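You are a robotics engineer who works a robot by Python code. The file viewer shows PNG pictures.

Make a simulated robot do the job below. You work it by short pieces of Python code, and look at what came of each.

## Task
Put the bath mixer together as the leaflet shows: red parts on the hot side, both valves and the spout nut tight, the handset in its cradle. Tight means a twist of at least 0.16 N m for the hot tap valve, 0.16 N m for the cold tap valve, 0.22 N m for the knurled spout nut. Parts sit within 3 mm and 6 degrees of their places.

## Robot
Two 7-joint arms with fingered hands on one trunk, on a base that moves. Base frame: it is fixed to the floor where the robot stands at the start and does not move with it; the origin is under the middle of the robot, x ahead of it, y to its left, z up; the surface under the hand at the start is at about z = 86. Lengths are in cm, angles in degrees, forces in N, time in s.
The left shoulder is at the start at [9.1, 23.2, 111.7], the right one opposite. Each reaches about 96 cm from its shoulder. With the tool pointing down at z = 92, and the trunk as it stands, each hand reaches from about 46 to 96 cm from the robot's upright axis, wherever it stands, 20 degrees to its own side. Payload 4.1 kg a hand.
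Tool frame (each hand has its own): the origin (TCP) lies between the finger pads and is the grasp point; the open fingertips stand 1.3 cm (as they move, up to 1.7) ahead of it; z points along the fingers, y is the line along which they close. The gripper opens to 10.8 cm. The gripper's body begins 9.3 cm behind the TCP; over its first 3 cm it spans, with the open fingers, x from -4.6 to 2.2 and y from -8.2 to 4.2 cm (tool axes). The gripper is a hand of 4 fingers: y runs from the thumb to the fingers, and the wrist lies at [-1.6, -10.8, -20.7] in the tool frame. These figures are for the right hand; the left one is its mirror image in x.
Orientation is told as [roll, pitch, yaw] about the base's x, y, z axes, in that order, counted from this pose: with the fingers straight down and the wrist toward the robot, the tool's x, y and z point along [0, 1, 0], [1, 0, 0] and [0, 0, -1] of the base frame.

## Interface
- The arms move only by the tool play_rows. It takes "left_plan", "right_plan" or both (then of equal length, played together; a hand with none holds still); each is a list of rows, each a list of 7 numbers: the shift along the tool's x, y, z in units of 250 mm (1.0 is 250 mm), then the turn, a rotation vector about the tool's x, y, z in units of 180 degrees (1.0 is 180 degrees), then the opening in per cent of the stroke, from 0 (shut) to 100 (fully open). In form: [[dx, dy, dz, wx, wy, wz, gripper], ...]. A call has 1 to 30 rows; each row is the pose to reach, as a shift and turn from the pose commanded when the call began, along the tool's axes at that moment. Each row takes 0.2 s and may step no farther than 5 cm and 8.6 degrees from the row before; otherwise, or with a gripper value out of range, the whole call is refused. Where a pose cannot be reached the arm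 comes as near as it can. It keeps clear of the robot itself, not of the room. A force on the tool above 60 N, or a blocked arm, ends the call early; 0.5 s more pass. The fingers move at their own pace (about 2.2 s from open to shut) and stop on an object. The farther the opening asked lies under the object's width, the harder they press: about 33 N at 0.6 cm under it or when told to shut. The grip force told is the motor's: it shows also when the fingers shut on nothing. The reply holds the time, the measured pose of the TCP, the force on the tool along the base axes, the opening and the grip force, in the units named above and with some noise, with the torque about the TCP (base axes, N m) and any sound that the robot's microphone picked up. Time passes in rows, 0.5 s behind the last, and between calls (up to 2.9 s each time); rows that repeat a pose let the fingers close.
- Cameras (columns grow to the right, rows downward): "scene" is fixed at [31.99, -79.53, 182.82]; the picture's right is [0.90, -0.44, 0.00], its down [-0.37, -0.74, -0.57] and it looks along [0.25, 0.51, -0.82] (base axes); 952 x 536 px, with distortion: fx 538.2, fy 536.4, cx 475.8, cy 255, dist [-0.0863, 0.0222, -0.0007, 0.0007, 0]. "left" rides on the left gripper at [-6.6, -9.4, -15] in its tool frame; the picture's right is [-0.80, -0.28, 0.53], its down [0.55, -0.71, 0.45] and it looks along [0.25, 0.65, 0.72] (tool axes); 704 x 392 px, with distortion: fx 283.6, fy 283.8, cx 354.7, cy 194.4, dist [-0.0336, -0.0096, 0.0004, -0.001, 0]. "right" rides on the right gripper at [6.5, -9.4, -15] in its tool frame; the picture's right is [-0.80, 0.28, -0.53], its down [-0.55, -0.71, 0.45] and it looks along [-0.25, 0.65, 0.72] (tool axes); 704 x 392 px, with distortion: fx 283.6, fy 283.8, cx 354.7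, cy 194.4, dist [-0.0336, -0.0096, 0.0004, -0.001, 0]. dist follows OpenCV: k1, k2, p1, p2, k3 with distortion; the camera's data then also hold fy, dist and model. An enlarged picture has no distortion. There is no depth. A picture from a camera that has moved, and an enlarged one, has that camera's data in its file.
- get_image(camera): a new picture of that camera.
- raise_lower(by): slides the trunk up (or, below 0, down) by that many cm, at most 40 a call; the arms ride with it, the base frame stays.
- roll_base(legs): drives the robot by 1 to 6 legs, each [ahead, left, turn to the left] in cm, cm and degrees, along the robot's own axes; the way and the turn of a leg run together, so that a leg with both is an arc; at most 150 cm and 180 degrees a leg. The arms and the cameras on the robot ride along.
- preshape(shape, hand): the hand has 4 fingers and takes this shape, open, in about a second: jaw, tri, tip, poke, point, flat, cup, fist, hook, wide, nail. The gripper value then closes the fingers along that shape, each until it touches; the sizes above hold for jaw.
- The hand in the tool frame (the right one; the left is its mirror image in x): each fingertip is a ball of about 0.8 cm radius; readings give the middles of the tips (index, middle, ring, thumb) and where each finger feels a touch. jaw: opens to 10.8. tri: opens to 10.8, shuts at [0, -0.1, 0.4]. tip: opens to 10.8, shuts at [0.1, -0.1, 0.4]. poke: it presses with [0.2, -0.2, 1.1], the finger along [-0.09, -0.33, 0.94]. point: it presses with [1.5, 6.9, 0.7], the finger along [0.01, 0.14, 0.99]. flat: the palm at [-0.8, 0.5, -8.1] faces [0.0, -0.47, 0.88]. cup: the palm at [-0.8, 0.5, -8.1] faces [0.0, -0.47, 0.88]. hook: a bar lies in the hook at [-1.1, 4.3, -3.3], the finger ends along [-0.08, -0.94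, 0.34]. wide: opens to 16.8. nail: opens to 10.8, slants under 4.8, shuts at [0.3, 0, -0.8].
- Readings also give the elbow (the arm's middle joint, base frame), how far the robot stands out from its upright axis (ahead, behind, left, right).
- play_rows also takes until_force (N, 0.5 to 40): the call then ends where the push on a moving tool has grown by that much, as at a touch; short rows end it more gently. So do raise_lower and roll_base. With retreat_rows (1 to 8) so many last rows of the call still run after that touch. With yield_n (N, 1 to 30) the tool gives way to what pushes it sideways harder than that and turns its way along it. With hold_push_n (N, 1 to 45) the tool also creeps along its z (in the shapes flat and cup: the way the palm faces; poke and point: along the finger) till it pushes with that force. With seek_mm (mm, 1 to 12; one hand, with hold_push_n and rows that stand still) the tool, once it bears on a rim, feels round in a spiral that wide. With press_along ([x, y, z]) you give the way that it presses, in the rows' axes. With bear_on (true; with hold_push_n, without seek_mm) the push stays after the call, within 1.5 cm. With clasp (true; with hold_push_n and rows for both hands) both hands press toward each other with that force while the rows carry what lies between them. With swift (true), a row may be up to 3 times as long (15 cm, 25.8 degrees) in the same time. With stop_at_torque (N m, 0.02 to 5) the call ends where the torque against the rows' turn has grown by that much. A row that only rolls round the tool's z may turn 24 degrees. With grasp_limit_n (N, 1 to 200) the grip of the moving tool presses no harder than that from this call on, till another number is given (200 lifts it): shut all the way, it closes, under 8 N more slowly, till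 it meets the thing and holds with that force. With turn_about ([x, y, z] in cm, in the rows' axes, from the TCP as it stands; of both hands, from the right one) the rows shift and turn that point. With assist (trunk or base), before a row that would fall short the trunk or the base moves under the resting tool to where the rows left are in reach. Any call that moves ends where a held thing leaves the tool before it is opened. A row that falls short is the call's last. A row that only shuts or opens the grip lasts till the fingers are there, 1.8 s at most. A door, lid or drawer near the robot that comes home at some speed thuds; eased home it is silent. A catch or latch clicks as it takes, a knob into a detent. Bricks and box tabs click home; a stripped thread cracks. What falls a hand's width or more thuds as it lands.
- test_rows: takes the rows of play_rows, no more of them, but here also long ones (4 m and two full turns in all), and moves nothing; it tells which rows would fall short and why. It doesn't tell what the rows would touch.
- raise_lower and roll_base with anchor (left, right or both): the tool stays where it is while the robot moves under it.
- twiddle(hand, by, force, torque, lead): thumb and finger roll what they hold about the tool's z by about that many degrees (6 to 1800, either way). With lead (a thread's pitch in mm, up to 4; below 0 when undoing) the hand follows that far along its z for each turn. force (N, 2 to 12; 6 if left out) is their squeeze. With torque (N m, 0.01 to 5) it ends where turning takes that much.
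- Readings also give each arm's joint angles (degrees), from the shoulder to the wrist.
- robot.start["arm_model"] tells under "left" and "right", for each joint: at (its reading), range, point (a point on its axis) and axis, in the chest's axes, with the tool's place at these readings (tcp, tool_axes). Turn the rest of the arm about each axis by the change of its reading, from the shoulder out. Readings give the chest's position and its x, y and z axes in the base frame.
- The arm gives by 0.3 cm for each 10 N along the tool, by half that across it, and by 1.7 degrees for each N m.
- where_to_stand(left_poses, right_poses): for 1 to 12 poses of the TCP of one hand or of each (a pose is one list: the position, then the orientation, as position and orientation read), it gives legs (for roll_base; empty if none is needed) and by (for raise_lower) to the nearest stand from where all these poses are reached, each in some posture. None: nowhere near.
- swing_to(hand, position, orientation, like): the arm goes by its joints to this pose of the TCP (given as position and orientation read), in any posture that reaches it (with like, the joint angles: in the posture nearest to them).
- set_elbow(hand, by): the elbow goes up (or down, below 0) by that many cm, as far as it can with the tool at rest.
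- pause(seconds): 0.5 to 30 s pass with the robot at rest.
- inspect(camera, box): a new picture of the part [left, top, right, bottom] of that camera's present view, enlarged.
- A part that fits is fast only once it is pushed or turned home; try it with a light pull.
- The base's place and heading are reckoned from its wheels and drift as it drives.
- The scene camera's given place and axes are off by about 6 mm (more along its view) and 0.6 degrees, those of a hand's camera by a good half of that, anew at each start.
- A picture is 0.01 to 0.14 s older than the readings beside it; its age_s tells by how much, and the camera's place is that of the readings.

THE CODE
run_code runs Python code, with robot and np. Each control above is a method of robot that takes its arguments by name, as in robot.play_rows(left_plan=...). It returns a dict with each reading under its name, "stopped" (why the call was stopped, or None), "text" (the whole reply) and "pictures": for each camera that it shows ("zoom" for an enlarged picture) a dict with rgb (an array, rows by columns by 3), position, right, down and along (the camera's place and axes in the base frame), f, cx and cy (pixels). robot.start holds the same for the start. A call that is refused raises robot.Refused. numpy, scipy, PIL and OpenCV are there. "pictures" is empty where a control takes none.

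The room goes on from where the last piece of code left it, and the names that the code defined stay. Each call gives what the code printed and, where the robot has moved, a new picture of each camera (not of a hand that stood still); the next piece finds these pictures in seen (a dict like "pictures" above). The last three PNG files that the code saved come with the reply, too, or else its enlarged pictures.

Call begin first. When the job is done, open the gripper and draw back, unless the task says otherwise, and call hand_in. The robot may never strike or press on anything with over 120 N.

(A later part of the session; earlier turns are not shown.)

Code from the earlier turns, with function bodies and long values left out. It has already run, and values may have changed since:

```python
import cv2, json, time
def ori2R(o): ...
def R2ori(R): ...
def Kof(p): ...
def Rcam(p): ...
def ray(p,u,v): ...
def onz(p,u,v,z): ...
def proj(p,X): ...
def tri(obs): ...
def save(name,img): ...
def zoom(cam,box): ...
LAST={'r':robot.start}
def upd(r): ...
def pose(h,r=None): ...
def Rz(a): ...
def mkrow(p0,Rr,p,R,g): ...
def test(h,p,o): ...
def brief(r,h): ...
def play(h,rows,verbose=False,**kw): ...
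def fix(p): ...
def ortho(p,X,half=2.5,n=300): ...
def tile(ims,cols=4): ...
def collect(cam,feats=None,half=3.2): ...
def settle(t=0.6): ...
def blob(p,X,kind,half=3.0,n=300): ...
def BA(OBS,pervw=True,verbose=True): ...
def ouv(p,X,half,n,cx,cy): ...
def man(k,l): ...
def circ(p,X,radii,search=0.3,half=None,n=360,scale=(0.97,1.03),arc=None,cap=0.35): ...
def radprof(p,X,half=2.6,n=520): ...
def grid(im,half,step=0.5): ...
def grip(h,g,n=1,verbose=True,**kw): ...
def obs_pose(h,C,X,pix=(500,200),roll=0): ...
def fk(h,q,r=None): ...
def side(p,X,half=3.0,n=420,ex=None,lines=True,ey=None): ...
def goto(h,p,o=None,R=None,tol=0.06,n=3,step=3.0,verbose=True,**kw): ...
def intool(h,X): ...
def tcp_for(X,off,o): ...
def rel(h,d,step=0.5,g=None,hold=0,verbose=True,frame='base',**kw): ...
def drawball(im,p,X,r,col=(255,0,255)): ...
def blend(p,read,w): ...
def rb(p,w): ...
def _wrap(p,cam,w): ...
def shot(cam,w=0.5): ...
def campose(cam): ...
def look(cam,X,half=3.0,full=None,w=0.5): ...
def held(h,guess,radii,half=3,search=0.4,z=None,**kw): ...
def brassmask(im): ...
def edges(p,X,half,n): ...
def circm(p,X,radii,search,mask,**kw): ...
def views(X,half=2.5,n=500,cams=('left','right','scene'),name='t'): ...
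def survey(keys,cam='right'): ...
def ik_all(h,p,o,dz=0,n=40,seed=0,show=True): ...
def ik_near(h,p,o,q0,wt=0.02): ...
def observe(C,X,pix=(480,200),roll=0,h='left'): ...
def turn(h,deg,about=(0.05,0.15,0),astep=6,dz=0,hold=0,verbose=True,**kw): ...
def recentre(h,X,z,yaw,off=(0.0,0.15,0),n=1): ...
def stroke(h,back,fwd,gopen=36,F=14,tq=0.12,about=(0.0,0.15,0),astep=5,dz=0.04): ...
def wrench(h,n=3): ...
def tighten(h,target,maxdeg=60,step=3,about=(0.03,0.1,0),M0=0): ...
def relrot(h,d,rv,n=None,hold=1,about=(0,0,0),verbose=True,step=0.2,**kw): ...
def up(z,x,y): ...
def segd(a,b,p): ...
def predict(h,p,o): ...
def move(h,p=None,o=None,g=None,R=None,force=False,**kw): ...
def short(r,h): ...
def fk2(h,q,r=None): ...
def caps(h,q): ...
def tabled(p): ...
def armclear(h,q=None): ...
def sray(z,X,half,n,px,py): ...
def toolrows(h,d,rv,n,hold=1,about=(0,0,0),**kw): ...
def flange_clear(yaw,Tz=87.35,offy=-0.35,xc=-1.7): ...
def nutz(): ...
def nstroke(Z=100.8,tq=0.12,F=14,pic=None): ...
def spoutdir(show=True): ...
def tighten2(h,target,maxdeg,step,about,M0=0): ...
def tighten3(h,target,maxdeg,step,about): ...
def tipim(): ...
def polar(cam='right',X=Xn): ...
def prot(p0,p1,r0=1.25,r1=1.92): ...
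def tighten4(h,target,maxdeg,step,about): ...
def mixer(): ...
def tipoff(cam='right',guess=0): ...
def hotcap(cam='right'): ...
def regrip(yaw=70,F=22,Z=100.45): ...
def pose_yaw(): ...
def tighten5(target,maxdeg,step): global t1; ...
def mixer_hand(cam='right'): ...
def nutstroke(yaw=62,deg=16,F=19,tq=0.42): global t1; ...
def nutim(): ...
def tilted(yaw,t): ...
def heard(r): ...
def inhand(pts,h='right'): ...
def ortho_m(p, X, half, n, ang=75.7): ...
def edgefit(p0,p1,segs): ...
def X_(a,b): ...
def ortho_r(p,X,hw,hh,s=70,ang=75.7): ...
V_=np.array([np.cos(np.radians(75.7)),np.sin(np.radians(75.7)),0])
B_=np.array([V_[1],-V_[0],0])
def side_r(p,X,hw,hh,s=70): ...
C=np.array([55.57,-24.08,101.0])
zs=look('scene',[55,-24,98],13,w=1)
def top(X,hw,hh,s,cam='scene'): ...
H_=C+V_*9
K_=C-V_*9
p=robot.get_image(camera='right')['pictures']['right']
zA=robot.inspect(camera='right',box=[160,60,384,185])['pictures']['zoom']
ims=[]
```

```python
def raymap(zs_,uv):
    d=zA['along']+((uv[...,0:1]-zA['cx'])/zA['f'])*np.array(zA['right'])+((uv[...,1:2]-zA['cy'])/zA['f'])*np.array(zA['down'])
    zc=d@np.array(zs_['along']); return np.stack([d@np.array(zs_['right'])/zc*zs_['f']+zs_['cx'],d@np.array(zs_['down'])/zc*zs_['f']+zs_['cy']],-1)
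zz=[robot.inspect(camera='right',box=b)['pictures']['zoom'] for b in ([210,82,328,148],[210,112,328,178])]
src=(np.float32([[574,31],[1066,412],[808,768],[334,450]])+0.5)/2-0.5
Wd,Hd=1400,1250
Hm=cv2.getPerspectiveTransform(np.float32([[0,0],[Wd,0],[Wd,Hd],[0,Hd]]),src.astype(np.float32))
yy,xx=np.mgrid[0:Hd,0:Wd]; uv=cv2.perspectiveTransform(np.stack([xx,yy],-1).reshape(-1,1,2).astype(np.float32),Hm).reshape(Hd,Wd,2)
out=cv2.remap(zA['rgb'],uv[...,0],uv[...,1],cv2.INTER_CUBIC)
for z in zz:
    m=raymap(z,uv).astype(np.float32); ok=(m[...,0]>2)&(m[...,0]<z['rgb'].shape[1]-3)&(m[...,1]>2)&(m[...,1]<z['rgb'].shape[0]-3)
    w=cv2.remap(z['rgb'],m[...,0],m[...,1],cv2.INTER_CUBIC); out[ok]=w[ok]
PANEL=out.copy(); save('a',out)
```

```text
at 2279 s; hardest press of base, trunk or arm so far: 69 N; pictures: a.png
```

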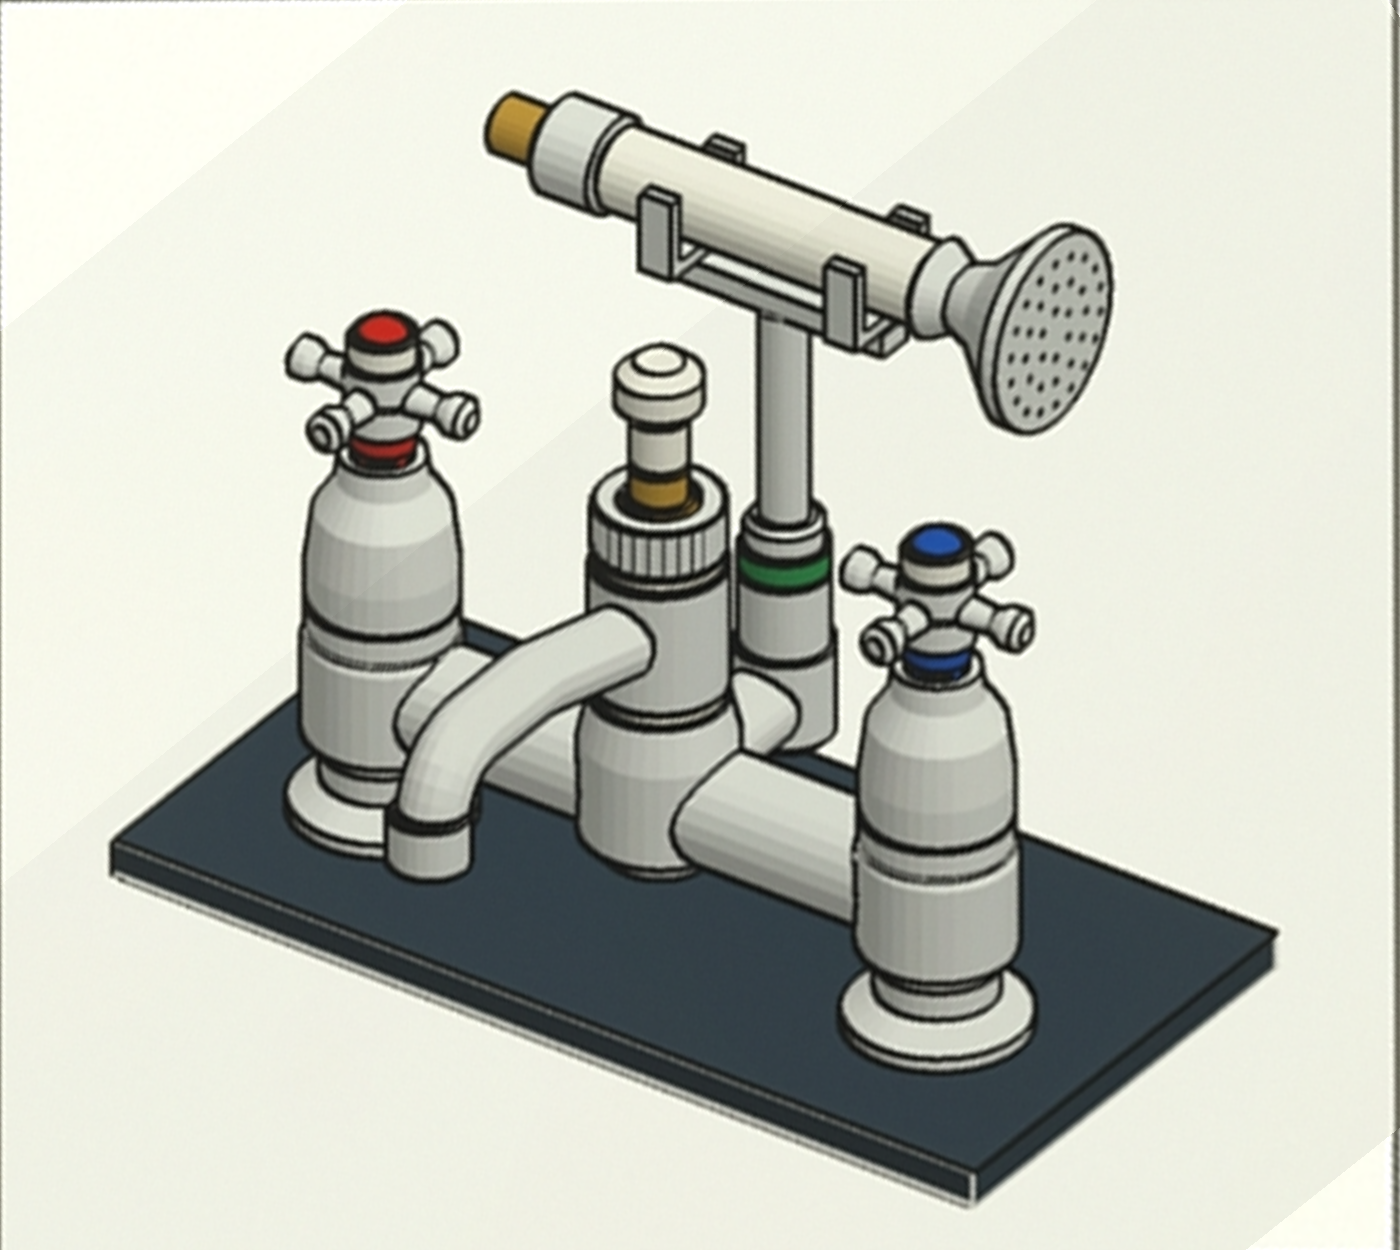

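```python
P3=np.array([[-14,-5.5,88.12],[14,-5.5,88.12],[14,8.5,88.12],[-3,4.3,106.55],[3,4.3,106.55],[-3,7.3,106.55],[3,7.3,106.55]])
P2=np.array([[112,842],[973,1174],[1278,932],[660,194],[845,265],[725,143],[910,213]],float)
A=np.linalg.lstsq(np.c_[P3,np.ones(7)],P2,rcond=None)[0]; print(A, np.abs(np.c_[P3,np.ones(7)]@A-P2).max())
o=cv2.resize(PANEL,None,fx=2,fy=2,interpolation=cv2.INTER_CUBIC)
def ring(s,b,z,r,col=(255,0,255)):
    t=np.linspace(0,2*np.pi,40); Q=np.c_[s+r*np.cos(t),b+r*np.sin(t),np.full(40,z),np.ones(40)]@A
    for q in Q: cv2.circle(o,(int(q[0]*2+1),int(q[1]*2+1)),2,col,-1)
for s in (-9,9):
    ring(s,0,94.76,2.05); ring(s,0,98.97,1.2,(0,200,0)); ring(s,0,99.3,0.9,(0,200,255)); ring(s,0,102.72,0.7)
ring(0,0,104.93,0.7); ring(0,0,100.7,1.85); ring(0,0,101.95,0.8,(0,200,0))
ring(0,5.8,95.79,1.2); ring(0,5.8,96.6,1.25,(0,200,255))
save('a',np.hstack([o[560:1360,540:1000],o[640:1440,1100:1720],o[1000:1800,1650:2100]]))
```

```text
[[  30.76   11.85]
 [  21.77  -17.27]
 [  -0.19  -33.05]
 [ 679.13 3825.27]] 0.689461883410786
at 2279 s; hardest press of base, trunk or arm so far: 69 N; pictures: a.png
```

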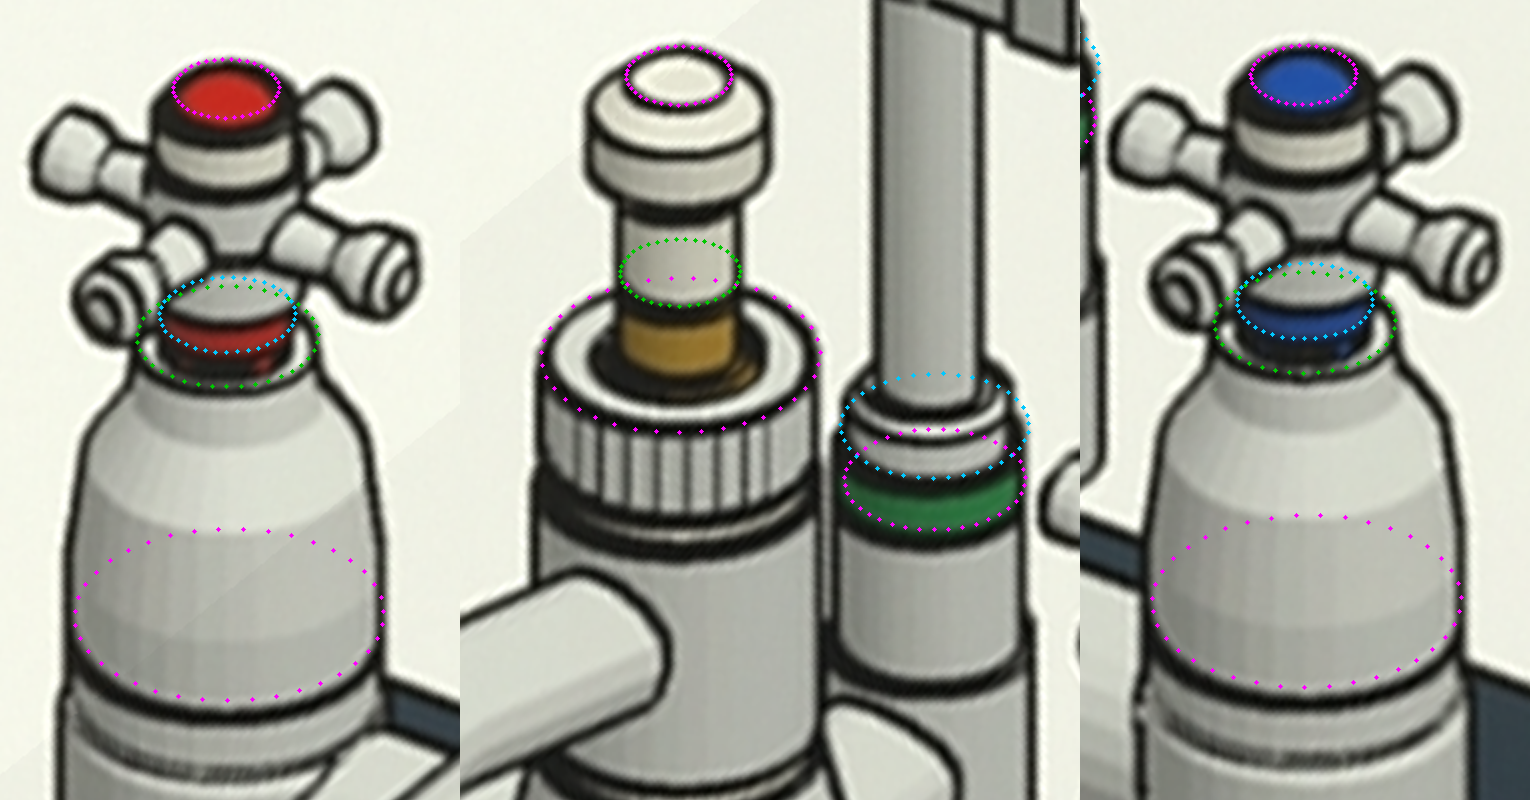

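```python
r=move('right',[74,-52,112],[0,0,-14],step=2.0)
r=move('right',[54,-72,116],[0,0,-20],step=2.5)
r=robot.preshape(shape='jaw',hand='right'); LAST['r']=r
r=grip('right',100,n=3,verbose=False,grasp_limit_n=200)
P,R=pose('left'); print(P,R2ori(R),armclear('left'),LAST['r']['left_elbow'])
print(test('left',P+[-4,14,10],R2ori(R))[:200])
r=settle(1.0)
C=np.array([55.57,-24.08,0])
def topU(z):
    X=C-B_*5+[0,0,z]; zz_=look('scene',X,8,w=1); return ortho_r(zz_,X,4,8,55)
save('t',np.hstack([topU(95.4),topU(96.6),topU(97.6),topU(100.7)]))
```

```text
t=2281.0 right p=[ 74.06 -51.89 111.98] o=[0.1, -0.1, -14.1] F=[-1.3, -0.8, 0.0] M=[-0.01, 0.01, 0.0] w=3.54 gf=0.1 | right joints allow a turn about the tool's z of: [110.0, -70.0] | hardest press of base, trunk or arm so far: 69 N | stops so far: 1
t=2283.9 right p=[ 54.18 -72.03 116.03] o=[-0.2, -0.1, -19.5] F=[-0.8, -0.5, 0.2] M=[-0.01, -0.01, 0.04] w=3.54 gf=0.2 | right joints allow a turn about the tool's z of: [150.0, -80.0] | hardest press of base, trunk or arm so far: 69 N | stops so far: 1
[ 52.66  -4.2  102.15] [  1.9 -49.4 -47.5] (12.3, 'wrist-table') [19.77, 36.31, 90.46]
every row is in reach
at 2287 s; hardest press of base, trunk or arm so far: 69 N; pictures: scene, right, t.png
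```

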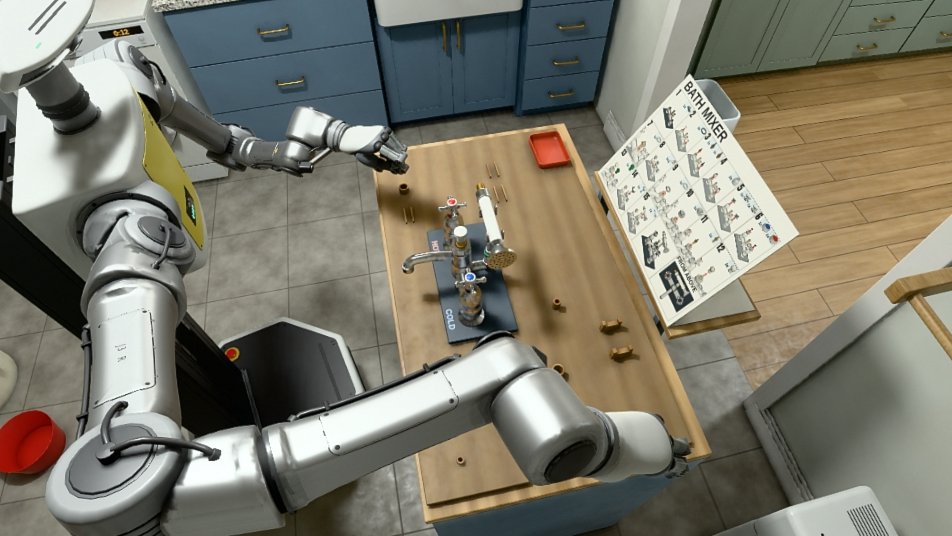

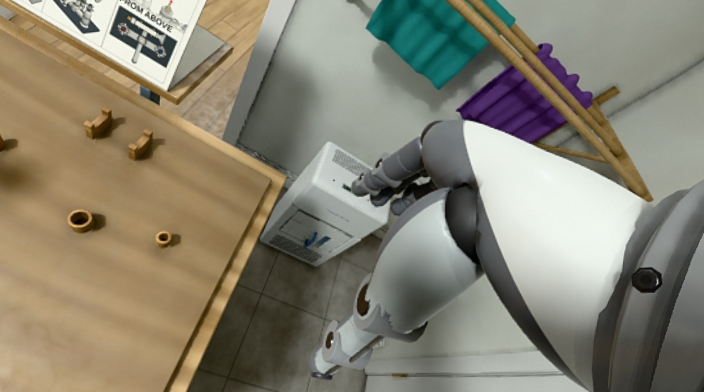

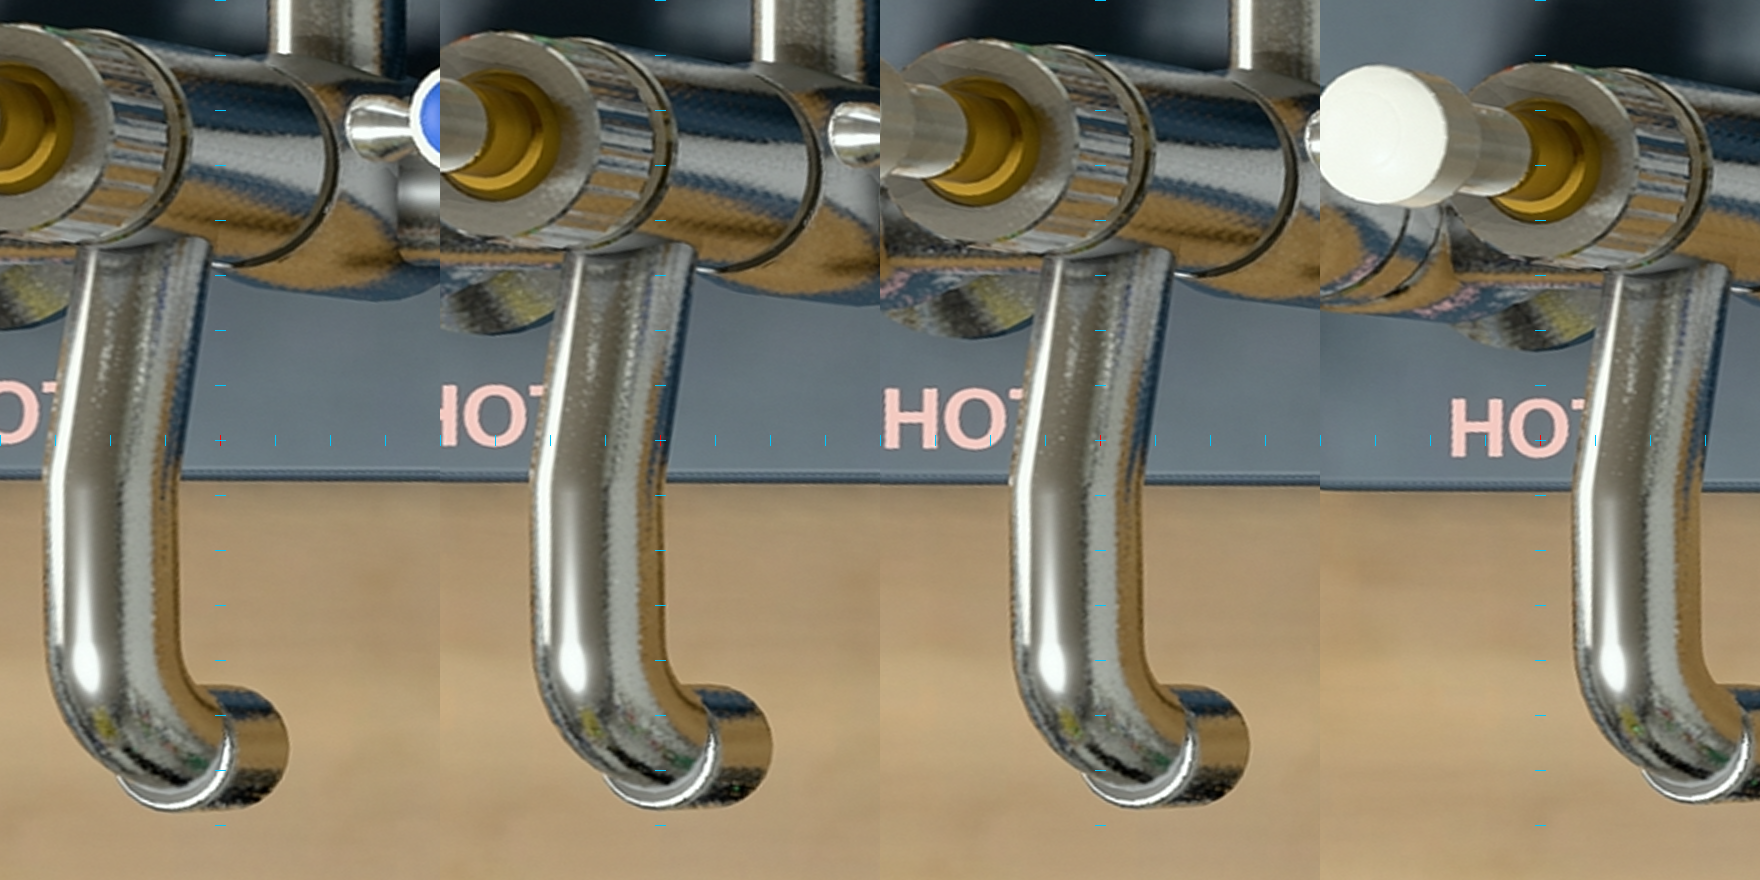

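```python
P,R=pose('left')
r=move('left',P+[-4,14,10],R=R,step=2.0)
r=robot.preshape(shape='jaw',hand='left'); LAST['r']=r
r=grip('left',100,n=3,verbose=False)
r=settle(2.0)
print(short(r,'left')); print(short(r,'right')); print(armclear('left'),armclear('right'))
zs=look('scene',[56,-24,98],15,w=1); save('s',zs['rgb'])
```

```text
t=2288.8 left p=[ 48.65   9.74 111.99] o=[1.9, -49.4, -47.5] F=[-1.1, 1.4, 1.2] M=[-0.03, 0.02, 0.02] w=0.0 gf=0.1 | left joints allow a turn about the tool's z of: [250.0, 0.0] | hardest press of base, trunk or arm so far: 69 N | stops so far: 1
t=2292.4 left p=[ 48.67   9.7  111.97] o=[1.8, -49.4, -47.5] F=[-0.17, -0.02, -0.05] M=[-0.01, 0.01, -0.02] w=10.51 gf=0.0
t=2292.4 right p=[ 54.04 -72.07 116.14] o=[0.0, -0.1, -20.0] F=[0.13, 0.08, 0.19] M=[0.0, 0.01, 0.0] w=10.47 gf=0.1
(22.1, 'j6-table') (35.1, 'cam-hs2')
at 2292 s; hardest press of base, trunk or arm so far: 69 N; pictures: scene, left, s.png
```

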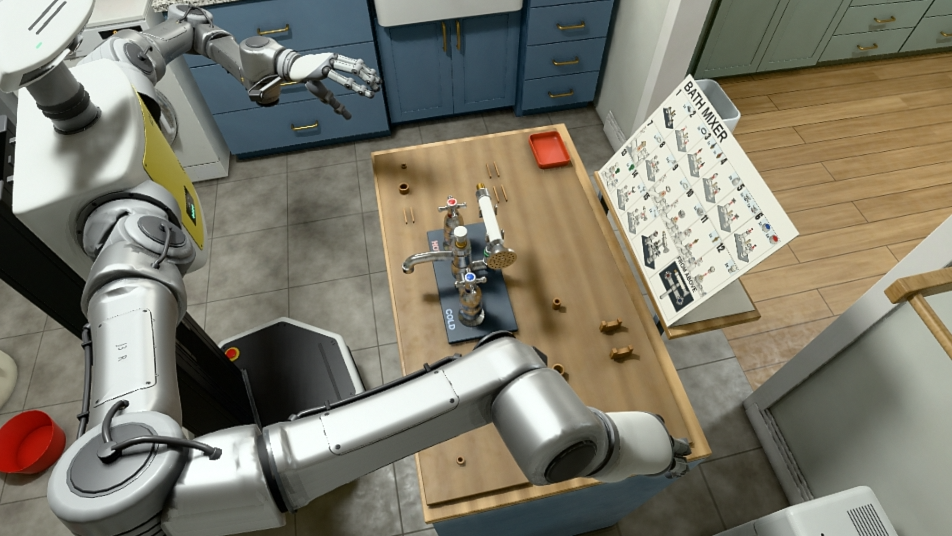

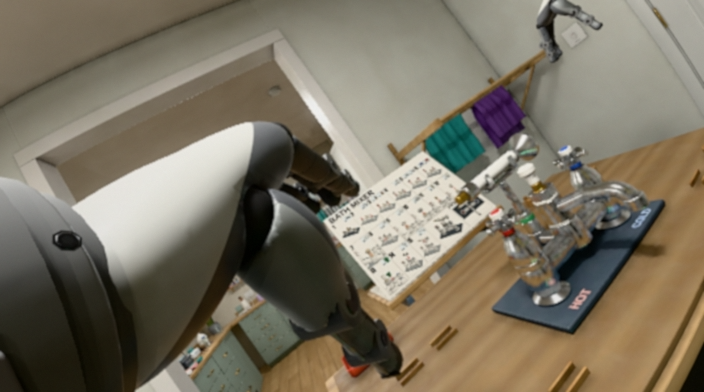

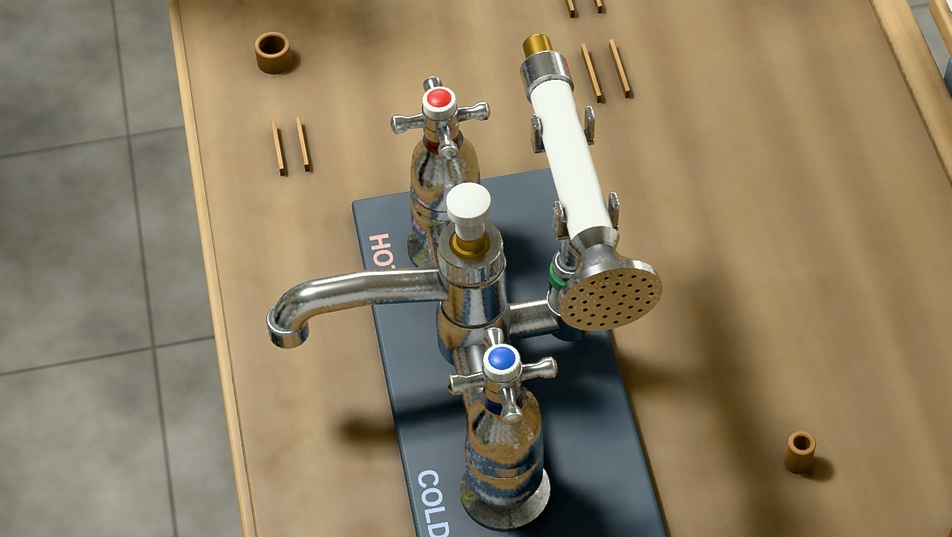

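Request:
hand_in()

```text
Handed in.
```

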